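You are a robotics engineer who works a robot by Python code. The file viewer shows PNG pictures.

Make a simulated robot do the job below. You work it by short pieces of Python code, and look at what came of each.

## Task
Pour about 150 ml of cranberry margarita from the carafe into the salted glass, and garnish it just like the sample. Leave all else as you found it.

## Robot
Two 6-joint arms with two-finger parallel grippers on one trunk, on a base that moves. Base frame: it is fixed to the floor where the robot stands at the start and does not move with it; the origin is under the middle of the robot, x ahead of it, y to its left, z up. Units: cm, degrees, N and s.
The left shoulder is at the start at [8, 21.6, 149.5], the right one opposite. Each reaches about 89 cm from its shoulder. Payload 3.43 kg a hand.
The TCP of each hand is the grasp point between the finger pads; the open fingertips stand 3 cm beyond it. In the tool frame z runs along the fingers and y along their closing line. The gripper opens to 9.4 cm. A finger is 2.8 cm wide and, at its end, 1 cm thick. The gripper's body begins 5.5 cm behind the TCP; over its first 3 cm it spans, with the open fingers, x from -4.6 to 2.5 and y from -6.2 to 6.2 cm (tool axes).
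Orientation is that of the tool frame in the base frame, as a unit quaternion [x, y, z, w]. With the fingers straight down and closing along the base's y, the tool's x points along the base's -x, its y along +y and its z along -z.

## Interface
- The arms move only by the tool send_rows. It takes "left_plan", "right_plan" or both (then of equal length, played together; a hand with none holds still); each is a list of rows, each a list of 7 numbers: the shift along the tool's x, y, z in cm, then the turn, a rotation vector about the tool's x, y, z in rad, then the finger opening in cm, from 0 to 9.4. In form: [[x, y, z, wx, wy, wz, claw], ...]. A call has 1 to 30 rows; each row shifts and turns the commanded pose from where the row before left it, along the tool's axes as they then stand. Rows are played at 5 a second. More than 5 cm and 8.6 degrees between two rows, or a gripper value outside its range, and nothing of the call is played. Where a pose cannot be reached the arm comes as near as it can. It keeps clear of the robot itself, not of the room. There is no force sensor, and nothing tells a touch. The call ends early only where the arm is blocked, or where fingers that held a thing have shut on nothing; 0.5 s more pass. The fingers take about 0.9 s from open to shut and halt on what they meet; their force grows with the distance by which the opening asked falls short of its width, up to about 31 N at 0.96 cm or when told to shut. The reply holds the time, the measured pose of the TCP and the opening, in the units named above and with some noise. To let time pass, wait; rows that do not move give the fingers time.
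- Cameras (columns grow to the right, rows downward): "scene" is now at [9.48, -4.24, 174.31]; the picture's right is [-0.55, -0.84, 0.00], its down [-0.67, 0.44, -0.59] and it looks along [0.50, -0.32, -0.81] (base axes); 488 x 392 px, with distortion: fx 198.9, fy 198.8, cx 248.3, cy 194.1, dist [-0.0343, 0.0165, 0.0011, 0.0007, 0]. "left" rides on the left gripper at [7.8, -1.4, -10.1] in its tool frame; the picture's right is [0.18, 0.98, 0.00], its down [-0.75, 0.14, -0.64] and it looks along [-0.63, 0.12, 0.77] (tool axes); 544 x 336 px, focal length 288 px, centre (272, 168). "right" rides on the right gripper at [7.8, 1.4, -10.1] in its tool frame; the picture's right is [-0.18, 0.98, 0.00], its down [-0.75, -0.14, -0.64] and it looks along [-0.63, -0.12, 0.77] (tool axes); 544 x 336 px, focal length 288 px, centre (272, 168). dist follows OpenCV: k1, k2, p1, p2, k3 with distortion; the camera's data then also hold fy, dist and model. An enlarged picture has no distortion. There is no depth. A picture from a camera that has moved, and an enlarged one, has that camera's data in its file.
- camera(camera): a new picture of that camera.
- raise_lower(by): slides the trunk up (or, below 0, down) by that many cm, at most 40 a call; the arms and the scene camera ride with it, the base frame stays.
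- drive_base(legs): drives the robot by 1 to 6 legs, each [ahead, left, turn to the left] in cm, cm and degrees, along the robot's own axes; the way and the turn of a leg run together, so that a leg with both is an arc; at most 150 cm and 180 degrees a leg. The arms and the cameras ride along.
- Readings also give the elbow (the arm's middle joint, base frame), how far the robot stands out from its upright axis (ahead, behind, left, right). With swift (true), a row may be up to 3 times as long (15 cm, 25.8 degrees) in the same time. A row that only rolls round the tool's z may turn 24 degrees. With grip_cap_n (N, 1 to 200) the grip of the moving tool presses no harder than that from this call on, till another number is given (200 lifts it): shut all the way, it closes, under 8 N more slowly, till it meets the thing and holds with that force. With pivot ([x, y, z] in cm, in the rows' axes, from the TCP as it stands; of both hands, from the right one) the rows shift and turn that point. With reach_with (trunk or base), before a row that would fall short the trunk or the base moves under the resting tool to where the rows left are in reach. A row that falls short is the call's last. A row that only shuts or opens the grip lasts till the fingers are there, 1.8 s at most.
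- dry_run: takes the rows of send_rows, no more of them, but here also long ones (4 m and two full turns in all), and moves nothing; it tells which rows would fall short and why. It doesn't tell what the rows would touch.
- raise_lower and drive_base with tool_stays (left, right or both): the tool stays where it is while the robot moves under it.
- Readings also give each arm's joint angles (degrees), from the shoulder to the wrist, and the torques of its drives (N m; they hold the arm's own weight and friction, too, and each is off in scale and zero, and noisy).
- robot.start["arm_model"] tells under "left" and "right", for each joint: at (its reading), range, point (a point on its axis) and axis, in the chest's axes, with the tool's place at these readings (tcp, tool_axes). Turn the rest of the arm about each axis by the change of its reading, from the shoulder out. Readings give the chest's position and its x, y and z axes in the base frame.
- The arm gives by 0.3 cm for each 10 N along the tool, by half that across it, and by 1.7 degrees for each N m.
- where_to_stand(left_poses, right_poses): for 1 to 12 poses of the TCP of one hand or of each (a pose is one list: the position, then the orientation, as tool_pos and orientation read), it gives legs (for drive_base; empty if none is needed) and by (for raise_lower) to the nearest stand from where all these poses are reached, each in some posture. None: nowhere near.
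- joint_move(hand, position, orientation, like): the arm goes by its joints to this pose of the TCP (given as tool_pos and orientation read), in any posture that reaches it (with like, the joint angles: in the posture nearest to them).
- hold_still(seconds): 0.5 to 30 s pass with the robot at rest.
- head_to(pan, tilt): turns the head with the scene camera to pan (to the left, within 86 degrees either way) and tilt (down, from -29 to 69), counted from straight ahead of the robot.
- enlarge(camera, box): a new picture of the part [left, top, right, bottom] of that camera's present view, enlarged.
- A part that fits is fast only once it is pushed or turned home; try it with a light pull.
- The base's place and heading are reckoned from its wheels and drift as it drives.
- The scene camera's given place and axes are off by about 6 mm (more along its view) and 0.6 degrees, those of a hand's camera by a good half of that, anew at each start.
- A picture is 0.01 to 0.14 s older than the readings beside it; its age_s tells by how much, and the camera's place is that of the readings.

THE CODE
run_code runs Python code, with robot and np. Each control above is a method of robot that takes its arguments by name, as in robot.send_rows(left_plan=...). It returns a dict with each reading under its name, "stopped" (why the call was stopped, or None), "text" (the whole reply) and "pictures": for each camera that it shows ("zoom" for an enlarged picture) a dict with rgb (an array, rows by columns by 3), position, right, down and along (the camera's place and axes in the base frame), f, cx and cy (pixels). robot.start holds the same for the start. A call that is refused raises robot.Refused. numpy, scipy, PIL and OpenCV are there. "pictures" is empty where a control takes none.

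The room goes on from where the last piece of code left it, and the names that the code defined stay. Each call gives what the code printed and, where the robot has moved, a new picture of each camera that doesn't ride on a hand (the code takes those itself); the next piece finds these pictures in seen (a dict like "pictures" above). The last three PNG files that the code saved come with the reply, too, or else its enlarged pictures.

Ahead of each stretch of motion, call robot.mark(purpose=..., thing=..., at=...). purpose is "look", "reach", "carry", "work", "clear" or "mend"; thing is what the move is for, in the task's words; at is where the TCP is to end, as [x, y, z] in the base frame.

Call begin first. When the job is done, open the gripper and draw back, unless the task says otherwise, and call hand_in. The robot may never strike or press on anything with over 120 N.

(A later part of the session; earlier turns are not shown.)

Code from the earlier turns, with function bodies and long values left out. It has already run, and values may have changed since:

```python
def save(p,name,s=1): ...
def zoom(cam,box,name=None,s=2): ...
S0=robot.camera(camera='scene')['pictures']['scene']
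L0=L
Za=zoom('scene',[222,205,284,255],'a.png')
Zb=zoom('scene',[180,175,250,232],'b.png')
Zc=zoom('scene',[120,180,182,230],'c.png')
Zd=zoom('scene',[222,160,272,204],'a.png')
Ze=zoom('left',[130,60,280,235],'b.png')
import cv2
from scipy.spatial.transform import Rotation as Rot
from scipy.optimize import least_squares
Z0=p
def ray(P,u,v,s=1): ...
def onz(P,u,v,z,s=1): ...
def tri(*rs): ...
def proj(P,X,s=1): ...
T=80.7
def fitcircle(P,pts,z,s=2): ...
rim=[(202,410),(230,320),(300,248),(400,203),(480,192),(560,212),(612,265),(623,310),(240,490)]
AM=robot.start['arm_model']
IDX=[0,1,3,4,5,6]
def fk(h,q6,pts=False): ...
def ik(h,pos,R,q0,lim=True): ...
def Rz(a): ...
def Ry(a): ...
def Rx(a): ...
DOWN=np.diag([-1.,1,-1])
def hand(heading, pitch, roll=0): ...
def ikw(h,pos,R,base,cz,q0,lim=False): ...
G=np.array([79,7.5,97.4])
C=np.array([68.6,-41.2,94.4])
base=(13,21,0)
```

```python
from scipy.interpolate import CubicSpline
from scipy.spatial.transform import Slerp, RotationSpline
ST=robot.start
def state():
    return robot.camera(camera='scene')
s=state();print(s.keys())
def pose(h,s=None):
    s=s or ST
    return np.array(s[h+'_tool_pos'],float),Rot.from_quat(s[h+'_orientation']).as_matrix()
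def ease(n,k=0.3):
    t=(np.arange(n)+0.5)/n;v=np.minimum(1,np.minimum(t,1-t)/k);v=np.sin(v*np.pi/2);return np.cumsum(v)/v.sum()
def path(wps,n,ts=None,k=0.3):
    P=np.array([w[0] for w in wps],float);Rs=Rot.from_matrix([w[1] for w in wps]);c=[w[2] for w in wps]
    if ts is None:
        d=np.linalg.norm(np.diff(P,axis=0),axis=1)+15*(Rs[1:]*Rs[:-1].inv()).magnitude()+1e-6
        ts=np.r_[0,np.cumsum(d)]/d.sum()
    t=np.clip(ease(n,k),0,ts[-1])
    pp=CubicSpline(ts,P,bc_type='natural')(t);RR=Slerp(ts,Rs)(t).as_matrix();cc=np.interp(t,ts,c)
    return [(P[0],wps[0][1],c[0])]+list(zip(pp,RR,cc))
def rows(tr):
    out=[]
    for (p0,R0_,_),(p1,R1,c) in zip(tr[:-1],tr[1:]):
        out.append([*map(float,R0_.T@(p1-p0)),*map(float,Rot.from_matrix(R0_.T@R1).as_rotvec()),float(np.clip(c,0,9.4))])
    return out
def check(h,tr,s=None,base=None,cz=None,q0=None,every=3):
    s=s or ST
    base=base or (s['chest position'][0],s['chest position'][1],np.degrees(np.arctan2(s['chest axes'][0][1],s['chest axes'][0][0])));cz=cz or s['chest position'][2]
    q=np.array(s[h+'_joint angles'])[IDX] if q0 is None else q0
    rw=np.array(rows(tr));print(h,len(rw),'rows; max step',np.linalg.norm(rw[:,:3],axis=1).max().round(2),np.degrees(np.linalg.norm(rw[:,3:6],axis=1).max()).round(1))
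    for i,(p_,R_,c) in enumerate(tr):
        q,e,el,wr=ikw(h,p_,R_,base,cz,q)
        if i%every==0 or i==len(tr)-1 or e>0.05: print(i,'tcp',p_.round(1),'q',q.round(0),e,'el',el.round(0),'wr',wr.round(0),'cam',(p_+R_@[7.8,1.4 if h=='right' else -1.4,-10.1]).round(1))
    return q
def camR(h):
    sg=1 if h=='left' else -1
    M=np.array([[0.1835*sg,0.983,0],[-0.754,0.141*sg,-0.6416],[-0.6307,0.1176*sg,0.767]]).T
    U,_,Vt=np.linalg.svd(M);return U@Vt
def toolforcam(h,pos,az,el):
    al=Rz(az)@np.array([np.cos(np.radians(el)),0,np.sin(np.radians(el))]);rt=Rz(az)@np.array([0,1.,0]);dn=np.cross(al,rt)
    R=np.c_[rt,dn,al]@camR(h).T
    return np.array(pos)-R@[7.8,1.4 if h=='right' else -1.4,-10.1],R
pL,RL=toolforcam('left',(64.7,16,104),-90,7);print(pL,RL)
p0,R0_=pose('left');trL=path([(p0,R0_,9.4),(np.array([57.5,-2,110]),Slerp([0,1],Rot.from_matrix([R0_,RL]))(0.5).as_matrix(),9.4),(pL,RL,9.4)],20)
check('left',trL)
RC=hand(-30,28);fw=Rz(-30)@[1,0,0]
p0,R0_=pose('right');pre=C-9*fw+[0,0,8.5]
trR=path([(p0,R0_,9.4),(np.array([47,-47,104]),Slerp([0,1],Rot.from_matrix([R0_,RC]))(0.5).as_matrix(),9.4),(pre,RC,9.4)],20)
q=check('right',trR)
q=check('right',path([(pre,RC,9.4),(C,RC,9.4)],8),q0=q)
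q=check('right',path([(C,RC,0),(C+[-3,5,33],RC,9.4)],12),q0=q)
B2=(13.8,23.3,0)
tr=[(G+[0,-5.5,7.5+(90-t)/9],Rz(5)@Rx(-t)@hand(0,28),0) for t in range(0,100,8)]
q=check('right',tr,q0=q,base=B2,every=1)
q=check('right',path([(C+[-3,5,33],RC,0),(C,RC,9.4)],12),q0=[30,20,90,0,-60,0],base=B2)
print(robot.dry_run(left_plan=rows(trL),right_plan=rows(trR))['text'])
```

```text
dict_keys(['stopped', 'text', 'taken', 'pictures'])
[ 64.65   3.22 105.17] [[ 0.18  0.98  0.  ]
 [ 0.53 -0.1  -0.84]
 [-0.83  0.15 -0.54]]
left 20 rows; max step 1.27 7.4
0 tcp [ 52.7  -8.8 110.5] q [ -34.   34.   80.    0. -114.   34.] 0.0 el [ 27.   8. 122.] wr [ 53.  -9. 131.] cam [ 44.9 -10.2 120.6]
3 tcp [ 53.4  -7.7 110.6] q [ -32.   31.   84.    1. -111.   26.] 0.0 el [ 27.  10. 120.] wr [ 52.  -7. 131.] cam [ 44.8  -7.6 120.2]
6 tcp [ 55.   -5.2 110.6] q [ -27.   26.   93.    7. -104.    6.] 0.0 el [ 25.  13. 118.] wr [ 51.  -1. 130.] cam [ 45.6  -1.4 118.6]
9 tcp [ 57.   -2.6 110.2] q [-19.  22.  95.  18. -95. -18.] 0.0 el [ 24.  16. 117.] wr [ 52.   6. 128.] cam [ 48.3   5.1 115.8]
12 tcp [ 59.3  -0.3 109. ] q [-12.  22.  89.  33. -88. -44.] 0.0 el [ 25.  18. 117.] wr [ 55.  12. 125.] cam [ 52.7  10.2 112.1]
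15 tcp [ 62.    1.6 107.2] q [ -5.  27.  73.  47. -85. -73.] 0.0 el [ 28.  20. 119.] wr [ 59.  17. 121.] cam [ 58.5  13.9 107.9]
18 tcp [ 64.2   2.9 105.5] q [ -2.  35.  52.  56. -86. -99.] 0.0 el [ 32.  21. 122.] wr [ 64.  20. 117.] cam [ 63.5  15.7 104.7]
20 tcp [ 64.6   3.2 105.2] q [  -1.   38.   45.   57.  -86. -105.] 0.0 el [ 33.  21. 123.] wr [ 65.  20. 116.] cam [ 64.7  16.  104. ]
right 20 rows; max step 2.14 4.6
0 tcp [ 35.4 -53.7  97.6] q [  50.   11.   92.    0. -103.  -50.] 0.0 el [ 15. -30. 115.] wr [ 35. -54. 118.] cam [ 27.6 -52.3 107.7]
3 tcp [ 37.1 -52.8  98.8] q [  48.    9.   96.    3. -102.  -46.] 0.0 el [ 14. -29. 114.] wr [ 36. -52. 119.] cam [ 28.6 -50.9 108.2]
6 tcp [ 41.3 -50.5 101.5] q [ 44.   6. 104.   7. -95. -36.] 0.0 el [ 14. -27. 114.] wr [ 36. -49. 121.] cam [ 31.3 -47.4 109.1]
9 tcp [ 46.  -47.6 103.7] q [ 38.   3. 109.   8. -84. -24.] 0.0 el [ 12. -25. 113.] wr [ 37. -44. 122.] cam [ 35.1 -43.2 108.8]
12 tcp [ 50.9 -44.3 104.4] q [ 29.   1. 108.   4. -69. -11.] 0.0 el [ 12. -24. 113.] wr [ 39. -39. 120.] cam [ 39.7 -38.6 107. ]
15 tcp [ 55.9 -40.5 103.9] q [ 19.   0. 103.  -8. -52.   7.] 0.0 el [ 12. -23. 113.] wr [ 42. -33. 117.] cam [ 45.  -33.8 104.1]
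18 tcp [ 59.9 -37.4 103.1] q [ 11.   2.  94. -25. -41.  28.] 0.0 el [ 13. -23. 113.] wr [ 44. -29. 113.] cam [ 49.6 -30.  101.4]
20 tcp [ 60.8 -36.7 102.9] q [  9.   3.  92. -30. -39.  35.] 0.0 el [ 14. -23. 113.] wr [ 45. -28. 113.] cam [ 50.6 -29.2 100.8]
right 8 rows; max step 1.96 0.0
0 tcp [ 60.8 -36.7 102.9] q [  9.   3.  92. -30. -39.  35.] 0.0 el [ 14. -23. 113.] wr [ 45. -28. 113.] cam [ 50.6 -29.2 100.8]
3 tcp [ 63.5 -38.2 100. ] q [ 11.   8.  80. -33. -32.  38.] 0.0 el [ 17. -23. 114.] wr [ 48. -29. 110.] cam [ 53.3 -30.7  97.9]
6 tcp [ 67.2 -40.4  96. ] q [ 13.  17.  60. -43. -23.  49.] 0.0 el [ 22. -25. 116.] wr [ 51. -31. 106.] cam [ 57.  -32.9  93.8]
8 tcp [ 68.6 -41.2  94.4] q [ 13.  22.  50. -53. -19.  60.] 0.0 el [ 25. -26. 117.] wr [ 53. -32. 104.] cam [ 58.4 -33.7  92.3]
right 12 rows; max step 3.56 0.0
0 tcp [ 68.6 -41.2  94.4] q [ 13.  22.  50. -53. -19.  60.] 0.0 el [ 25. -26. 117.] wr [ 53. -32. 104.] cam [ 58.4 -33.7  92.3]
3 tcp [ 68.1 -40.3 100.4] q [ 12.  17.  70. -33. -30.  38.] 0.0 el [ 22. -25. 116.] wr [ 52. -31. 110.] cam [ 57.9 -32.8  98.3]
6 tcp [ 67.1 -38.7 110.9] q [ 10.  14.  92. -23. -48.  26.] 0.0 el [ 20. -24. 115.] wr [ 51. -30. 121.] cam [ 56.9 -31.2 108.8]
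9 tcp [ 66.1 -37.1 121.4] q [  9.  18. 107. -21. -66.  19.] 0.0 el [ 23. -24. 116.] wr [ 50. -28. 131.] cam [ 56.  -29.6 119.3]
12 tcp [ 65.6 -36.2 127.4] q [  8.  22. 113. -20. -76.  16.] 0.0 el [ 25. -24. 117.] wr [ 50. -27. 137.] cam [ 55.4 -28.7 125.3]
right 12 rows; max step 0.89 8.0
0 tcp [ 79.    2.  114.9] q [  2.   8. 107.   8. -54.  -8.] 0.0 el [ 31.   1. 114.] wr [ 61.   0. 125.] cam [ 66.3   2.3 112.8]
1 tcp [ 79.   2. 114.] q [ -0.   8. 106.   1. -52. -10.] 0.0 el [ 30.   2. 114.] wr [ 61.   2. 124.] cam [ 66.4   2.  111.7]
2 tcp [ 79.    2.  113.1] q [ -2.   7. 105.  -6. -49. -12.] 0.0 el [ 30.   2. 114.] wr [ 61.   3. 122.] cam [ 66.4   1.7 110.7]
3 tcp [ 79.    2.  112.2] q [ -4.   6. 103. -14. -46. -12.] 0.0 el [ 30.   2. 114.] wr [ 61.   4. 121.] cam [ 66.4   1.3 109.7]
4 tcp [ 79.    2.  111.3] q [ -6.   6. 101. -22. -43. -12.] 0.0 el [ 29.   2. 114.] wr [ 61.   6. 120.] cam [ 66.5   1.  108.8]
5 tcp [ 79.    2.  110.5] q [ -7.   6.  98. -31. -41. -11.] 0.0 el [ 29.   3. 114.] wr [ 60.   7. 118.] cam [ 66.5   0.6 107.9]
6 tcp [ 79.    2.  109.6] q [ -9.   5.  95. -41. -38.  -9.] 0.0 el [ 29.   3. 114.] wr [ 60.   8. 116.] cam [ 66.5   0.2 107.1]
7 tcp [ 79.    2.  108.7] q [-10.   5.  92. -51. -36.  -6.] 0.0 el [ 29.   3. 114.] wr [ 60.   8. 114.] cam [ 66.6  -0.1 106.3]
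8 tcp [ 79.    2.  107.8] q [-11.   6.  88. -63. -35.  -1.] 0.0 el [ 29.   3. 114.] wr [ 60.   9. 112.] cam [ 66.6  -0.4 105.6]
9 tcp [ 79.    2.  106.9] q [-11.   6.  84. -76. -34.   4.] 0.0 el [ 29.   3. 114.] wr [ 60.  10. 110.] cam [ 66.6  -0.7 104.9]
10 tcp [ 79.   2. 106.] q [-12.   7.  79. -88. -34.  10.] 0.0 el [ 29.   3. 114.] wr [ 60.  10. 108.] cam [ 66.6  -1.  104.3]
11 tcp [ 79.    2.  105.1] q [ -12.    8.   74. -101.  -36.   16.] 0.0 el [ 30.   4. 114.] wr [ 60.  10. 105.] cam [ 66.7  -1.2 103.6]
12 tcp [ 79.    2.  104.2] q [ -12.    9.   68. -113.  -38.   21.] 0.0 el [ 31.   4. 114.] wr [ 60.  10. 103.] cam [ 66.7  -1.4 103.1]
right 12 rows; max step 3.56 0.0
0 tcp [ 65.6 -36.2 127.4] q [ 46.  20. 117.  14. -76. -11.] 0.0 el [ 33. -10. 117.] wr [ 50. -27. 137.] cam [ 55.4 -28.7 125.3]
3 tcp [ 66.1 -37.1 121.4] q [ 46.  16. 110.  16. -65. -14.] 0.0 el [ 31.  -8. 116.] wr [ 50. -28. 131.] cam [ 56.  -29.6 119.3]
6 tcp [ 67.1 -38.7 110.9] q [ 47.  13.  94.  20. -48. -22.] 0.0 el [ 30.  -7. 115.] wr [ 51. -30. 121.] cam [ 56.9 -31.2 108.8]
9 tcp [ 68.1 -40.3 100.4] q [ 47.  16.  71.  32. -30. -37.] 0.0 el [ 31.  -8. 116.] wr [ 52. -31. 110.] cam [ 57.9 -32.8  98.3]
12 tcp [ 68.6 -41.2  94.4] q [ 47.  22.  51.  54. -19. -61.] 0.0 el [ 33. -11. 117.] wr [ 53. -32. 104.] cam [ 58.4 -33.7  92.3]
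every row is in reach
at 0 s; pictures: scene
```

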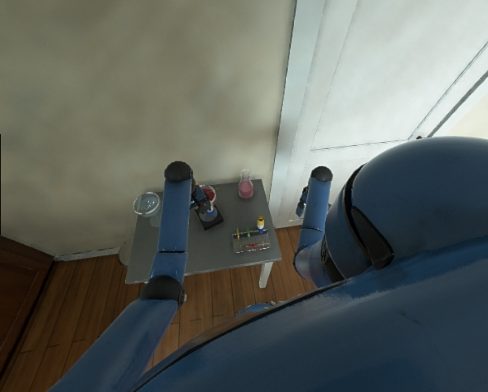

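```python
def send(**kw):
    global ST
    r=robot.send_rows(**kw);ST=r
    for h in ('left','right'):
        if h+'_plan' in kw: print(h,r[h+'_tool_pos'],r[h+'_orientation'],r[h+'_gripper_width'],r[h+'_joint angles'])
    print('t',r['time_s'],'stopped',r['stopped'],'chest',r['chest position'])
    return r
def cam(c,name=None,s=2):
    p=robot.camera(camera=c)['pictures'][c]
    if name: save(p,name,s)
    return p
robot.mark(purpose='look',thing='sample',at=[float(x) for x in pL])
r=send(left_plan=rows(trL));print(r['text'])
L1=cam('left','l.png')
Z1=zoom('scene',[172,172,242,230],'a.png')
```

```text
left [64.62, 3.21, 105.04] [0.675, 0.563, -0.305, 0.367] 9.38 [-1.2, 38.6, 0.0, 45.2, 57.3, -85.7, -105.0]
t 4.5 stopped None chest [0.06, -0.08, 149.41]
time_s: 4.5
left_tool_pos: [64.62, 3.21, 105.04]
left_orientation: [0.675, 0.563, -0.305, 0.367]
left_gripper_width: 9.38
left_joint angles: [-1.2, 38.6, 0.0, 45.2, 57.3, -85.7, -105.0]
left_joint torques: [-0.62, 19.1, -0.24, 5.68, 0.89, -0.09, 0.08]
left_elbow: [33.69, 21.06, 123.35]
right_tool_pos: [35.44, -53.69, 97.52]
right_orientation: [0.0, 1.0, 0.001, 0.0]
right_gripper_width: 9.4
right_joint angles: [49.4, 10.8, 0.0, 92.3, 0.0, -103.1, -49.4]
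right_joint torques: [-0.12, 12.25, -0.64, 6.34, 0.0, -0.06, -0.05]
right_elbow: [14.99, -29.64, 114.54]
left joints allow a turn about the tool's z of: [60.0, -270.0]
trunk travel left (down, up): [-82.6, 1.4]
robot x, y, heading: [-0.27, 0.22, -0.2]
stands out: [71.0, 33.2, 30.4, 59.8]
chest position: [0.06, -0.08, 149.41]
chest axes: [[1.0, 0.0, -0.0002], [0.0, 1.0, 0.0002], [0.0002, -0.0002, 1.0]]
head pan, tilt: [-33.2, 53.7]
at 4 s; pictures: scene, l.png, a.png
```

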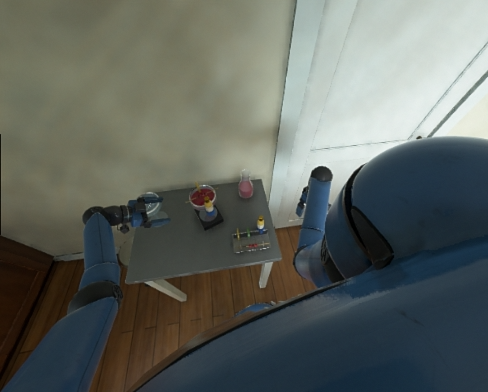

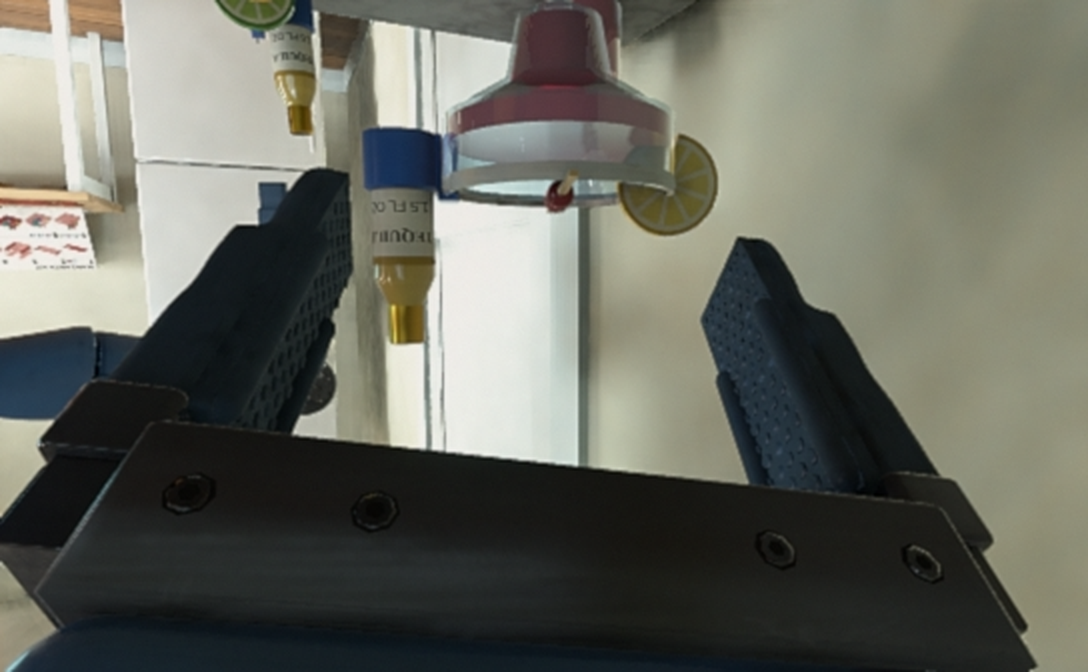

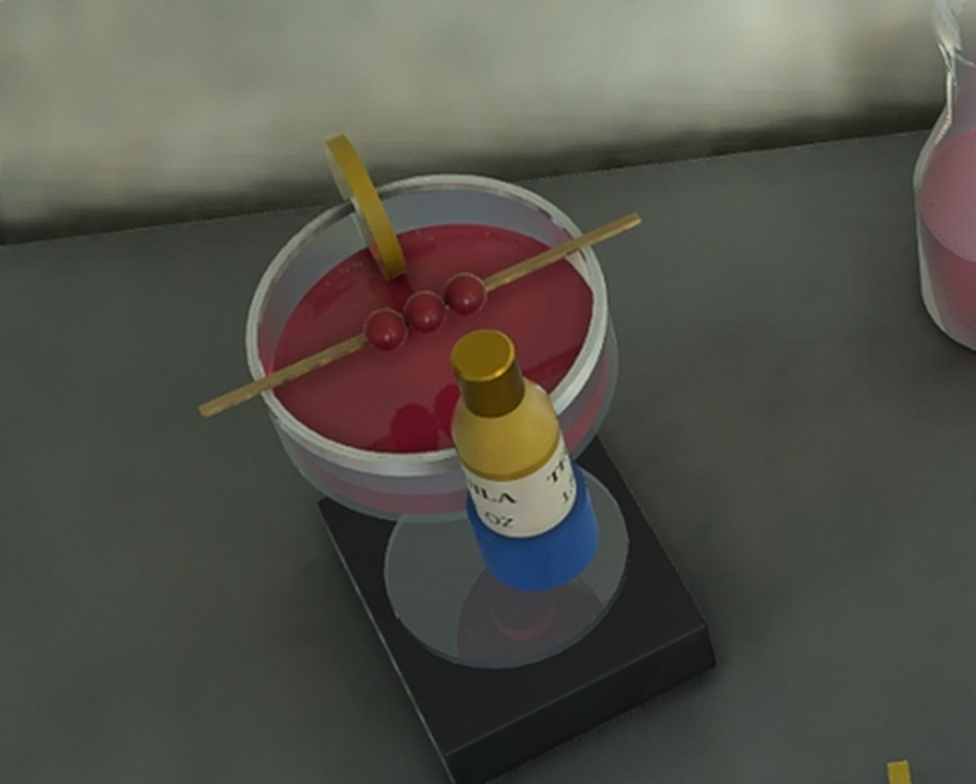

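```python
def flip(P):
    Q=dict(P);H,W=P['rgb'].shape[:2]
    Q['rgb']=P['rgb'][::-1,::-1].copy();Q['right']=-P['right'];Q['down']=-P['down'];Q['cx']=W-1-P['cx'];Q['cy']=H-1-P['cy'];return Q
def hz(c,box,name=None,s=2):
    P=flip(robot.enlarge(camera=c,box=[float(b) for b in box])['pictures']['zoom'])
    if name: save(P,name,s)
    return P
La=hz('left',[172,0,368,121],'a.png')
Lb=hz('left',[178,48,268,104],'b.png')
Lc=hz('left',[280,62,372,119],'c.png')
for P in (La,Lb,Lc): print(P['f'],P['cx'],P['cy'],P['position'])
```

```text
799.3 265.4 -131.3 [ 64.61  16.02 103.85]
1727.8 -23.0 -385.0 [ 64.61  16.02 103.85]
1697.5 589.3 -289.79999999999995 [ 64.61  16.02 103.85]
at 4 s; pictures: a.png, b.png, c.png
```

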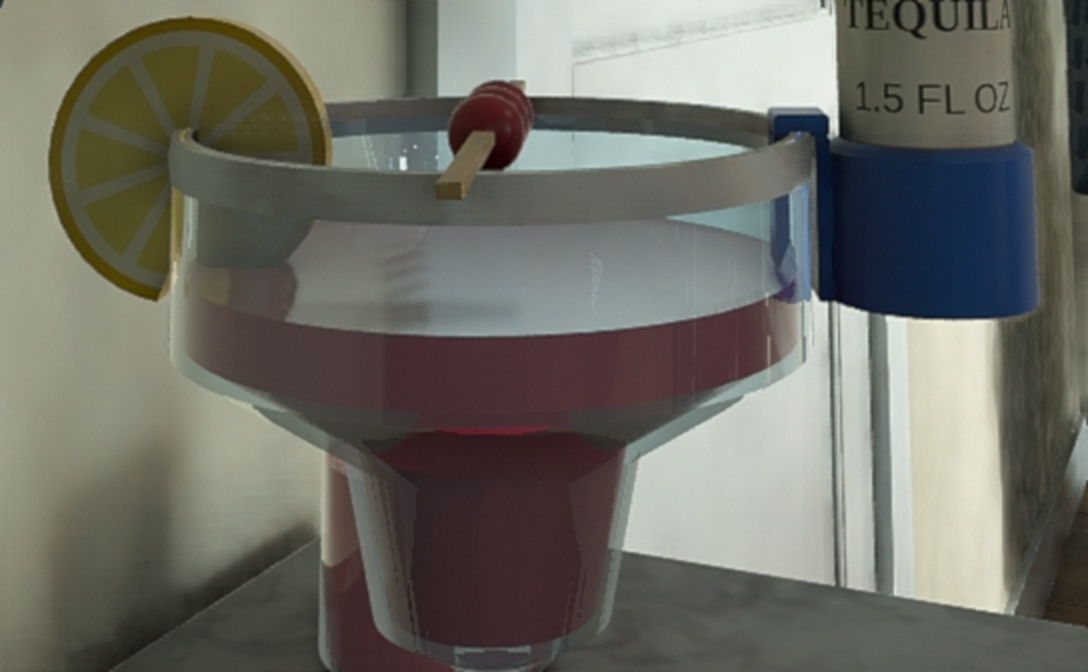

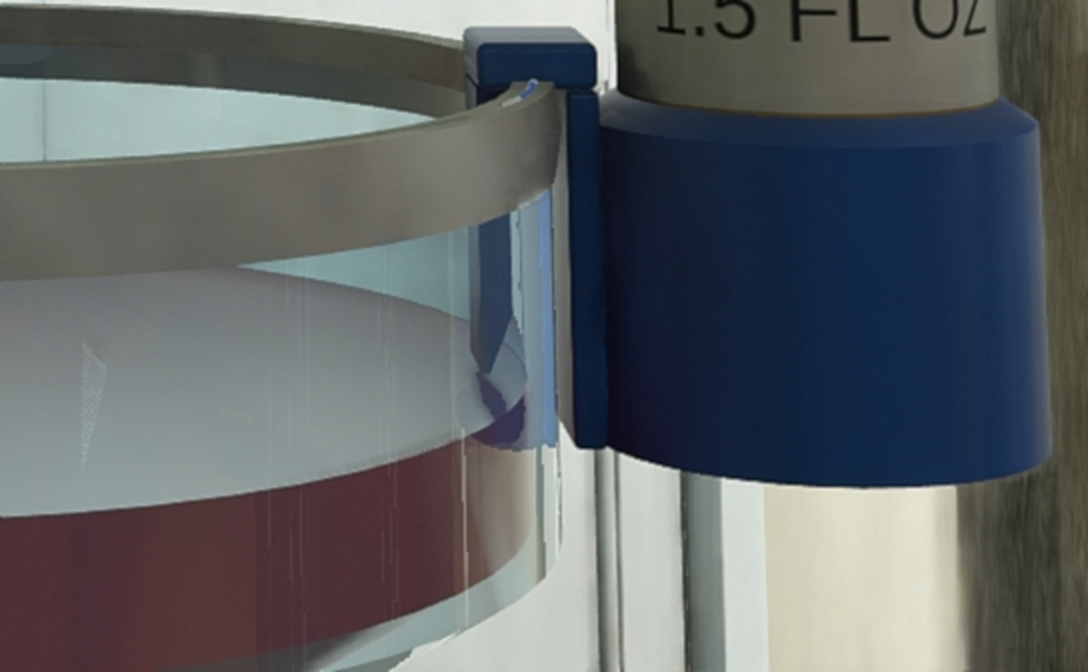

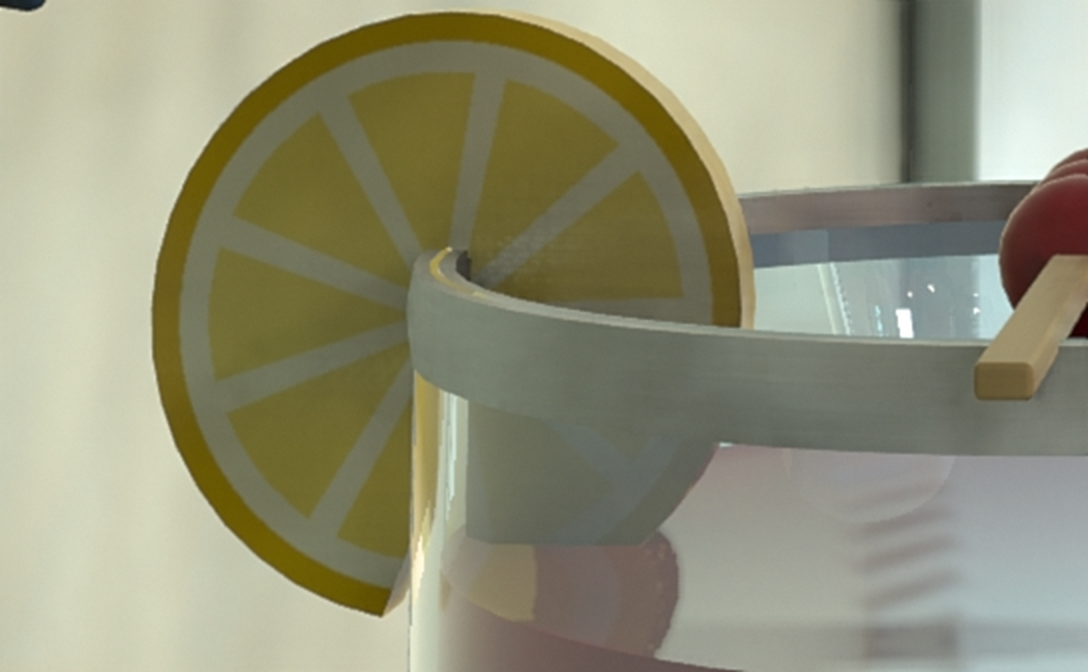

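```python
print('berry mid',tri(ray(La,494,121,2),ray(Z1,425,311,2)))
print('pick L',tri(ray(La,450,189,2),ray(Z1,202,410,2)))
print('pick R',tri(ray(La,520,86,2),ray(Z1,638,219,2)))
print('cap top',tri(ray(L1,407,342,2),ray(Z1,484,354,2)))
print('rack cap top',tri(ray(L1,301,133,2),ray(Za,612,190,2)))
srim=[(247,340),(262,282),(310,220),(400,180),(450,174),(520,188),(575,230),(606,300)]
for z in (100,101,102): print(z,fitcircle(Z1,srim,z))
def prof(P,pts,axis,s=2):
    out=[]
    for u,v in pts:
        o,d=ray(P,u,v,s);t=((np.array(axis)-o[:2])@d[:2])/(d[:2]@d[:2]);X=o+t*d
        n=np.array([-d[1],d[0]])/np.linalg.norm(d[:2]);out.append(((X[:2]-axis)@n,X[2]))
    return np.array(out)
SA=np.array([65.5,-15.9])
print(prof(La,[(168,150),(170,200),(170,350),(254,405),(347,460),(375,620),(816,150),(812,200),(804,352),(743,398),(638,460),(610,615),(185,272),(795,275)],SA))
print(prof(Lc,[(152,315),(742,315),(447,12),(447,250),(468,252),(468,530),(410,560),(385,616),(412,400)],SA))
print(prof(Lb,[(478,45),(596,45),(540,85),(566,95),(575,445),(608,445),(513,310),(490,372),(480,365),(555,445),(1040,120),(1052,440),(617,80),(1000,80)],SA))
print(prof(L1,[(389,342),(424,342),(388,305),(376,262),(372,256),(435,256)],SA))
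```

```text
berry mid (array([ 65.69, -15.84, 100.45]), [0.35, 0.35])
pick L (array([ 66.11,  -7.88, 100.37]), [0.33, 0.33])
pick R (array([ 65.28, -23.82, 100.39]), [0.36, 0.36])
cap top (array([ 57.4 , -15.41, 108.22]), [0.27, 0.27])
rack cap top (array([ 44.6 , -34.25,  93.13]), [0.41, 0.41])
100 (array([ 66.41, -15.97]), np.float64(6.08), 0.067)
101 (array([ 65.65, -15.81]), np.float64(6.0), 0.066)
102 (array([ 64.88, -15.65]), np.float64(5.91), 0.065)
[[ 6.13 99.81]
 [ 6.06 98.89]
 [ 5.97 96.2 ]
 [ 4.41 95.08]
 [ 2.65 93.97]
 [ 2.07 91.08]
 [-6.27 99.85]
 [-6.18 98.93]
 [-5.99 96.16]
 [-4.85 95.23]
 [-2.87 93.98]
 [-2.34 91.17]
 [ 5.74 97.57]
 [-5.85 97.54]]
[[  8.26  99.77]
 [  3.17  99.54]
 [  5.86 102.27]
 [  5.8  100.19]
 [  5.61 100.17]
 [  5.54  97.77]
 [  6.03  97.55]
 [  6.23  97.1 ]
 [  6.06  98.91]]
[[ -5.48 100.47]
 [ -6.5  100.51]
 [ -6.01 100.15]
 [ -6.24 100.07]
 [ -6.27  97.13]
 [ -6.55  97.15]
 [ -5.76  98.22]
 [ -5.55  97.68]
 [ -5.47  97.73]
 [ -6.1   97.11]
 [-10.14 100.13]
 [-10.15  97.6 ]
 [ -6.68 100.22]
 [ -9.83 100.43]]
[[ -9.12 107.82]
 [ -7.34 107.92]
 [ -9.12 105.9 ]
 [ -9.65 103.72]
 [ -9.83 103.42]
 [ -6.68 103.38]]
at 4 s; pictures: none, as the robot has not moved
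```

```python
Ld=hz('left',[80,0,200,74],'a.png')
Le=hz('left',[240,0,330,56],'b.png')
Zd2=zoom('scene',[225,166,267,200])
Za2=zoom('scene',[229,216,275,253])
p0,R0_=pose('right');C=np.array([68.6,-41.2,93.8]);pre=C-9*fw+[0,0,6.5]
trR=path([(p0,R0_,9.4),(np.array([47,-47,104]),Slerp([0,1],Rot.from_matrix([R0_,RC]))(0.5).as_matrix(),9.4),(pre,RC,9.4)],16)
check('right',trR,every=2)
robot.mark(purpose='reach',thing='carafe',at=[float(x) for x in C])
r=send(right_plan=rows(trR))
R1=flip(cam('right'));save(R1,'r.png',2)
```

```text
right 16 rows; max step 2.74 5.8
0 tcp [ 35.4 -53.7  97.5] q [  50.   11.   92.    0. -103.  -49.] 0.0 el [ 15. -30. 115.] wr [ 35. -54. 118.] cam [ 27.6 -52.3 107.6]
2 tcp [ 36.7 -53.   98.5] q [  49.   10.   95.    2. -102.  -47.] 0.0 el [ 15. -29. 114.] wr [ 36. -53. 119.] cam [ 28.3 -51.3 108.1]
4 tcp [ 39.8 -51.3 100.8] q [ 46.   8. 101.   6. -98. -39.] 0.0 el [ 14. -28. 114.] wr [ 36. -50. 121.] cam [ 30.3 -48.6 109. ]
6 tcp [ 43.7 -49.1 103. ] q [ 41.   5. 107.   8. -91. -30.] 0.0 el [ 13. -26. 114.] wr [ 36. -46. 122.] cam [ 33.2 -45.3 109.3]
8 tcp [ 47.7 -46.5 104.1] q [ 35.   2. 109.   7. -79. -20.] 0.0 el [ 12. -24. 113.] wr [ 37. -42. 121.] cam [ 36.6 -41.6 108.3]
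10 tcp [ 51.8 -43.6 103.8] q [ 28.   0. 107.   2. -65.  -9.] 0.0 el [ 11. -23. 113.] wr [ 39. -38. 119.] cam [ 40.6 -37.8 105.9]
12 tcp [ 56.  -40.5 102.4] q [ 19.  -0. 100.  -8. -49.   7.] 0.0 el [ 12. -23. 113.] wr [ 42. -33. 115.] cam [ 45.  -33.8 102.6]
14 tcp [ 59.5 -37.8 100.9] q [ 12.   2.  91. -24. -38.  28.] 0.0 el [ 13. -23. 113.] wr [ 44. -29. 111.] cam [ 49.  -30.5  99.4]
16 tcp [ 60.8 -36.7 100.3] q [  9.   3.  87. -33. -35.  39.] 0.0 el [ 14. -23. 113.] wr [ 45. -28. 110.] cam [ 50.6 -29.2  98.2]
right [60.84, -36.57, 100.46] [0.222, 0.829, -0.133, 0.497] 9.4 [9.2, 3.4, 0.0, 87.3, -33.2, -35.1, 38.4]
t 8.7 stopped None chest [0.07, -0.06, 149.41]
at 9 s; pictures: scene, a.png, b.png, r.png
```

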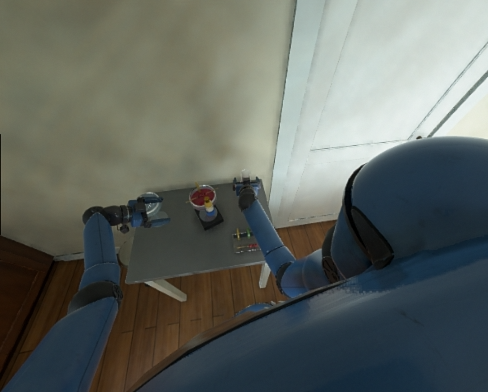

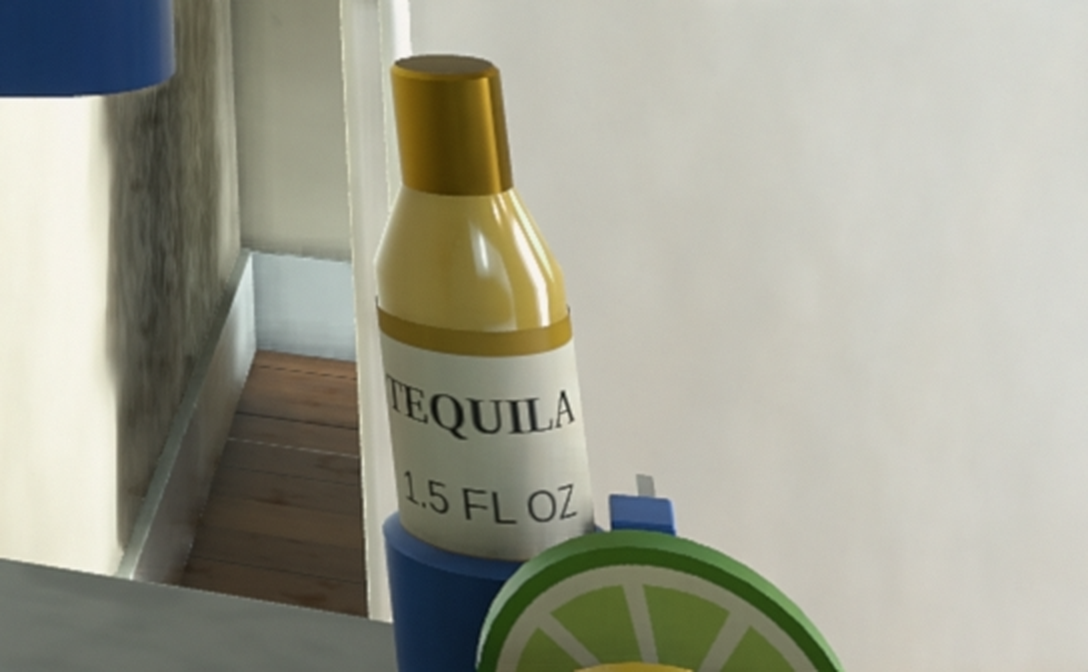

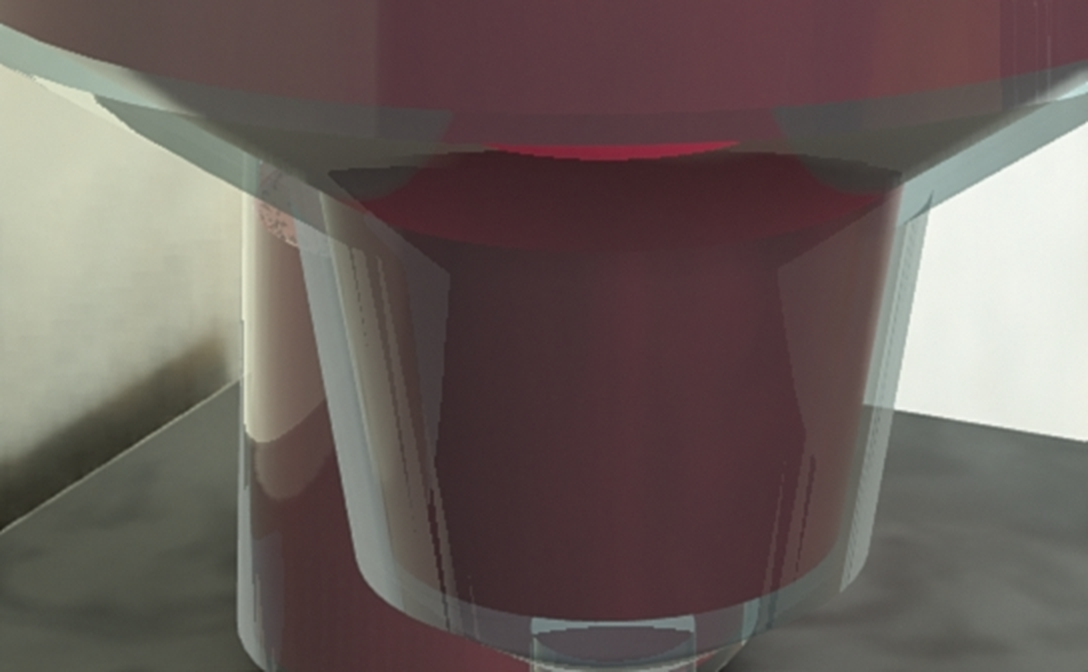

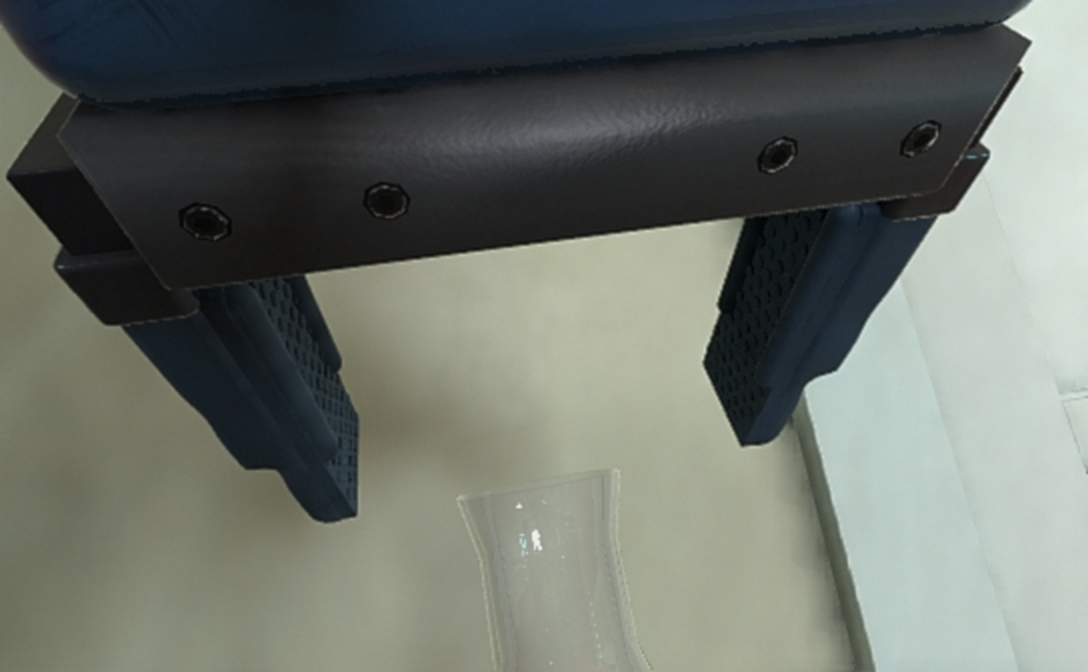

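```python
Ra=hz('right',[176,0,358,112])
def stretch(P,name,s=2):
    a=P['rgb'].astype(float);lo,hi=np.percentile(a,[12,99.5]);Q=dict(P);Q['rgb']=np.clip((a-lo)/(hi-lo)*255,0,255).astype(np.uint8);save(Q,name,s)
stretch(Ra,'a.png')
save(Zd2,'b.png',2)
print(Ra['position'])
print(prof(R1,[(458,498),(619,470),(480,560),(619,545),(490,650),(635,635),(652,671)],C[:2]))
print(prof(Le,[(241,300),(238,600)],C[:2]))
```

```text
[ 50.49 -29.17  98.36]
[[ 2.73 97.18]
 [-3.19 97.21]
 [ 2.25 94.96]
 [-2.71 94.66]
 [ 2.32 92.03]
 [-2.7  91.68]
 [-3.05 90.51]]
[[ 3.27 84.84]
 [ 3.21 80.41]]
at 9 s; pictures: a.png, b.png
```

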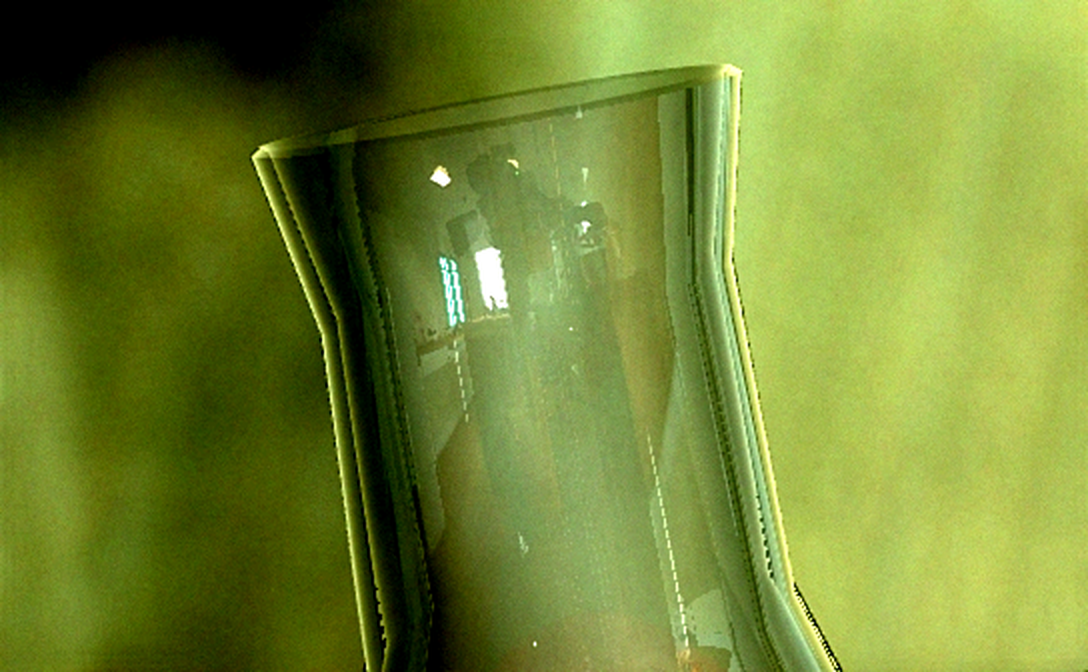

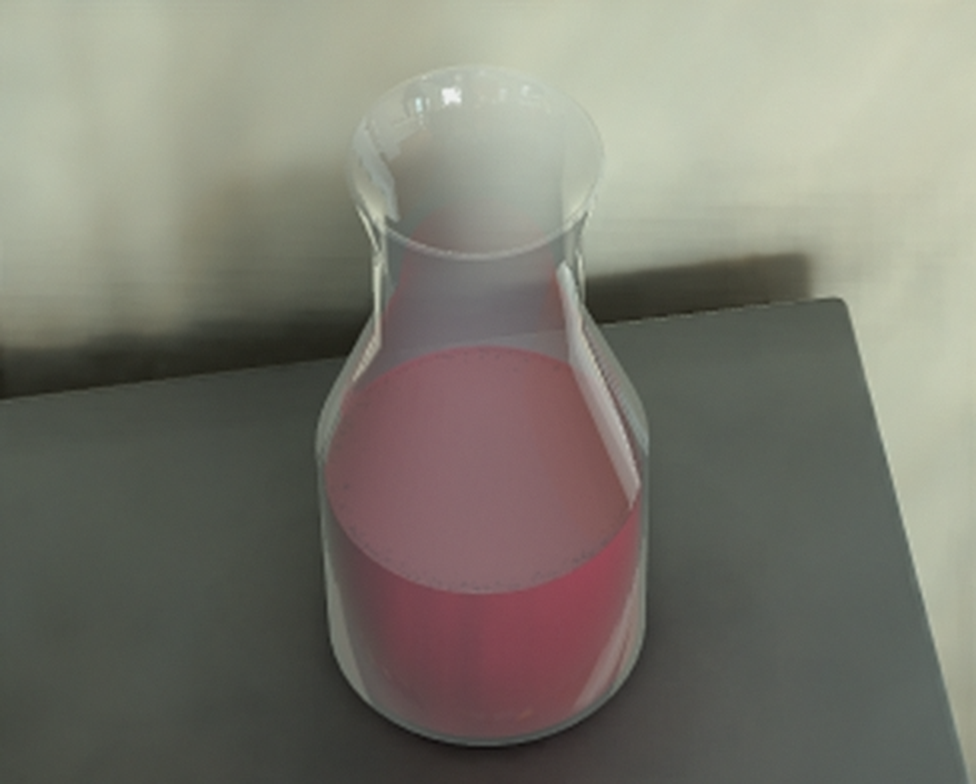

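```python
print(prof(Ra,[(251,157),(742,72),(321,338),(735,262),(365,660),(793,585),(838,668),(338,322),(723,262),(358,300),(694,285)],C[:2]))
def toolcam(h,P):
    M=camR(h);Q=dict(P);Q['position']=np.array([7.8,1.4 if h=='right' else -1.4,-10.1]);Q['right'],Q['down'],Q['along']=-M[:,0],-M[:,1],M[:,2];return Q
Rb=hz('right',[150,60,410,180],'a.png')
TC=toolcam('right',R1)
def onplane(P,u,v,n,d0,s=2):
    o,d=ray(P,u,v,s);n=np.array(n,float);return o+d*(d0-o@n)/(d@n)
for uv in [(357,516),(359,415),(742,446),(703,364)]: print(uv,onplane(TC,*uv,[0,0,1],3), onplane(TC,*uv,[0,1,0],4.7*(1 if uv[0]<500 else -1)))
for uv in [(168,288),(940,193),(58,135),(1031,43)]: print(uv,onplane(TC,*uv,[1,0,0],2.0))
for uv in [(205,221),(386,201),(777,155),(920,139)]: print(uv,onplane(TC,*uv,[1,0,0],2.0))
```

```text
[[ 2.84 97.17]
 [-3.19 97.2 ]
 [ 2.3  94.99]
 [-2.7  95.04]
 [ 2.3  91.48]
 [-2.7  91.46]
 [-3.04 90.55]
 [ 2.08 95.13]
 [-2.56 95.06]
 [ 1.82 95.33]
 [-2.17 94.85]]
(357, 516) [1.69 4.69 3.  ] [1.67 4.7  3.05]
(359, 415) [-1.13  4.69  3.  ] [-1.15  4.7   3.04]
(742, 446) [ 1.61 -4.93  3.  ] [ 1.84 -4.7   2.52]
(703, 364) [-1.06 -4.89  3.  ] [-0.79 -4.7   2.6 ]
(168, 288) [ 2.    5.05 -4.98]
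(940, 193) [ 2.   -5.59 -4.97]
(58, 135) [ 2.    5.06 -7.08]
(1031, 43) [ 2.   -5.52 -7.1 ]
(205, 221) [ 2.    4.22 -5.91]
(386, 201) [ 2.    2.19 -5.91]
(777, 155) [ 2.   -2.72 -5.94]
(920, 139) [ 2.   -4.73 -5.94]
at 9 s; pictures: a.png
```

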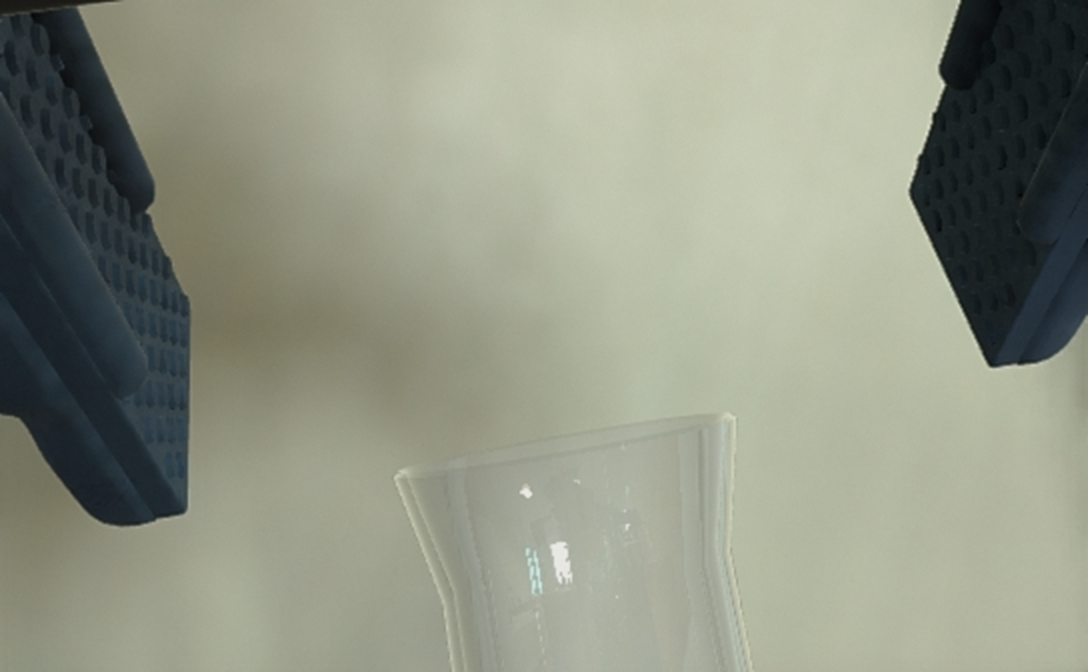

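```python
def ray(P,u,v,s=1):
    u=(u+0.5)/s; v=(v+0.5)/s
    if 'dist' in P:
        K=np.array([[P['f'],0,P['cx']],[0,P['fy'],P['cy']],[0,0,1]])
        x,y=cv2.undistortPoints(np.array([[[u,v]]],float),K,np.array(P['dist']))[0,0]
    else: x,y=(u-P['cx'])/P['f'],(v-P['cy'])/P['f']
    d=P['along']+x*P['right']+y*P['down']
    return np.array(P['position'],float),d/np.linalg.norm(d)
def proj(P,X,s=1):
    X=np.atleast_2d(X)-P['position']
    z=X@P['along'];x=X@P['right']/z;y=X@P['down']/z
    if 'dist' in P:
        k1,k2,p1,p2,k3=P['dist'];r2=x*x+y*y;m=1+k1*r2+k2*r2*r2
        x,y=x*m+2*p1*x*y+p2*(r2+2*x*x),y*m+p1*(r2+2*y*y)+2*p2*x*y
    return np.c_[P['cx']+P['f']*x,P['cy']+P.get('fy',P['f'])*y]*s-0.5
def flip(P):
    Q=dict(P);H,W=P['rgb'].shape[:2]
    Q['rgb']=P['rgb'][::-1,::-1].copy();Q['right']=-P['right'];Q['down']=-P['down'];Q['cx']=W-P['cx'];Q['cy']=H-P['cy'];return Q
for P in (La,Lb,Lc,Ld,Le,R1,Ra,Rb): P['cx']+=1;P['cy']+=1
def corr(P,x):  # x: shift (cm) and turn (deg) in the camera's own (flipped) axes
    M=np.c_[P['right'],P['down'],P['along']];Q=dict(P)
    Q['position']=P['position']+M@x[:3];M2=M@Rot.from_rotvec(np.radians(x[3:6])).as_matrix()
    Q['right'],Q['down'],Q['along']=M2.T;return Q
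def calib(h,tips,pairs,Pfull):
    TF=toolcam(h,Pfull)
    def f(x):
        res=[x[:3]/0.35,x[3:6]/0.35]
        w,t,g=x[6:9];res.append([(w-1.4)/0.1,(t-3)/0.05,(g-4.7)/0.04])
        for P,uv,(sx,sy) in tips:
            Q=corr(toolcam(h,P),x);res.append((proj(Q,[sx*w,sy*g,t],2)[0]-uv)/(1.0*P['f']/288))
        Q=corr(TF,x)
        for i,(a,b) in enumerate(pairs):
            X=x[9+3*i:12+3*i];res.append(proj(Q,X,2)[0]-a);res.append(proj(Q,X*[1,-1,1],2)[0]-b);res.append([(X[0]-2)/0.5])
        return np.concatenate(res)
    x0=np.r_[np.zeros(6),1.4,3,4.7,np.tile([2,4,-6.],len(pairs))]
    r=least_squares(f,x0);print(h,r.x,r.cost);return r.x[:6]
CAL={}
CAL['right']=calib('right',[(Rb,(187,513),(1,1)),(Rb,(190,299),(-1,1)),(Rb,(990,366),(1,-1)),(Rb,(909,191),(-1,-1))],[((205,221),(920,139)),((386,201),(777,155)),((58,135),(1031,43))],R1)
F=lambda u,v:(1087-u,671-v)
L1f=flip(L1)
CAL['left']=calib('left',[(L1f,F(738,237),(1,1)),(L1f,F(701,320),(-1,1)),(L1f,F(349,173),(1,-1)),(L1f,F(353,270),(-1,-1))],[(F(922,562),F(188,493)),(F(775,549),F(375,510)),(F(1034,668),F(36,591))],L1f)
def hz(c,box,name=None,s=2):
    P=corr(flip(robot.enlarge(camera=c,box=[float(b) for b in box])['pictures']['zoom']),CAL[c])
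    if name: save(P,name,s)
    return P
def hc(c,name=None,s=2):
    P=corr(flip(cam(c)),CAL[c])
    if name: save(P,name,s)
    return P
print(prof(corr(Ra,CAL['right']),[(251,157),(742,72),(321,338),(735,262),(365,660),(793,585),(838,668)],C[:2]))
print(prof(corr(Le,CAL['left']),[(241,300),(238,600)],C[:2]))
print('berry mid',tri(ray(corr(La,CAL['left']),494,121,2),ray(Z1,425,311,2)),tri(ray(corr(La,CAL['left']),494,121,2),ray(corr(flip(Ze),CAL['left']),*F(433,494),2)))
print('rim centre',tri(ray(corr(Ra,CAL['right']),497,114,2),ray(Zd2,477,159,2)))
```

```text
right [-0.15 -0.12  0.4  -0.04  0.14  0.2   1.37  3.    4.71  2.31  3.95 -6.2   2.31  2.17 -6.19  2.26  4.72 -7.19] 4.650963674571669
left [ 0.02  0.22  0.52 -0.08  0.02  0.39  1.34  2.99  4.72  2.36  3.92 -6.22  2.37  2.14 -6.23  2.25  4.7  -7.22] 5.072449409807954
[[ 2.88 97.42]
 [-3.05 97.42]
 [ 2.36 95.28]
 [-2.56 95.3 ]
 [ 2.36 91.83]
 [-2.55 91.77]
 [-2.87 90.88]]
[[ 3.35 84.84]
 [ 3.33 80.46]]
berry mid (array([ 65.72, -15.87, 100.33]), [0.35, 0.35]) (array([ 65.45, -15.73, 100.14]), [0.02, 0.02])
rim centre (array([ 69.05, -41.53,  97.38]), [0.05, 0.05])
at 9 s; pictures: none, as the robot has not moved
```

```python
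C=np.array([68.25,-41.1,93.45])
p0,R0_=pose('right')
tr=path([(p0,R0_,9.4),(C-4*fw+[0,0,2.7],RC,9.4),(C,RC,8.0)],8)
check('right',tr)
robot.mark(purpose='reach',thing='carafe',at=[float(x) for x in C])
r=send(right_plan=rows(tr))
R2=hc('right','r.png')
Z2=zoom('scene',[222,160,272,204],'a.png')
```

```text
right 8 rows; max step 1.78 0.0
0 tcp [ 60.8 -36.6 100.5] q [  9.   3.  87. -33. -35.  38.] 0.0 el [ 14. -23. 113.] wr [ 45. -28. 110.] cam [ 50.6 -29.1  98.3]
3 tcp [ 63.1 -38.1  97.8] q [ 11.   8.  76. -37. -29.  43.] 0.0 el [ 17. -23. 114.] wr [ 47. -29. 107.] cam [ 52.9 -30.6  95.7]
6 tcp [ 66.7 -40.2  94.6] q [ 13.  17.  58. -48. -21.  55.] 0.0 el [ 22. -25. 116.] wr [ 51. -31. 104.] cam [ 56.5 -32.7  92.4]
8 tcp [ 68.2 -41.1  93.4] q [ 13.  22.  48. -58. -17.  65.] 0.0 el [ 25. -26. 117.] wr [ 53. -32. 103.] cam [ 58.1 -33.6  91.3]
right [68.19, -41.03, 93.31] [0.222, 0.827, -0.135, 0.499] 7.9 [13.2, 22.3, 0.0, 47.6, -60.5, -17.2, 67.3]
t 11.3 stopped None chest [0.09, -0.07, 149.41]
at 11 s; pictures: scene, r.png, a.png
```

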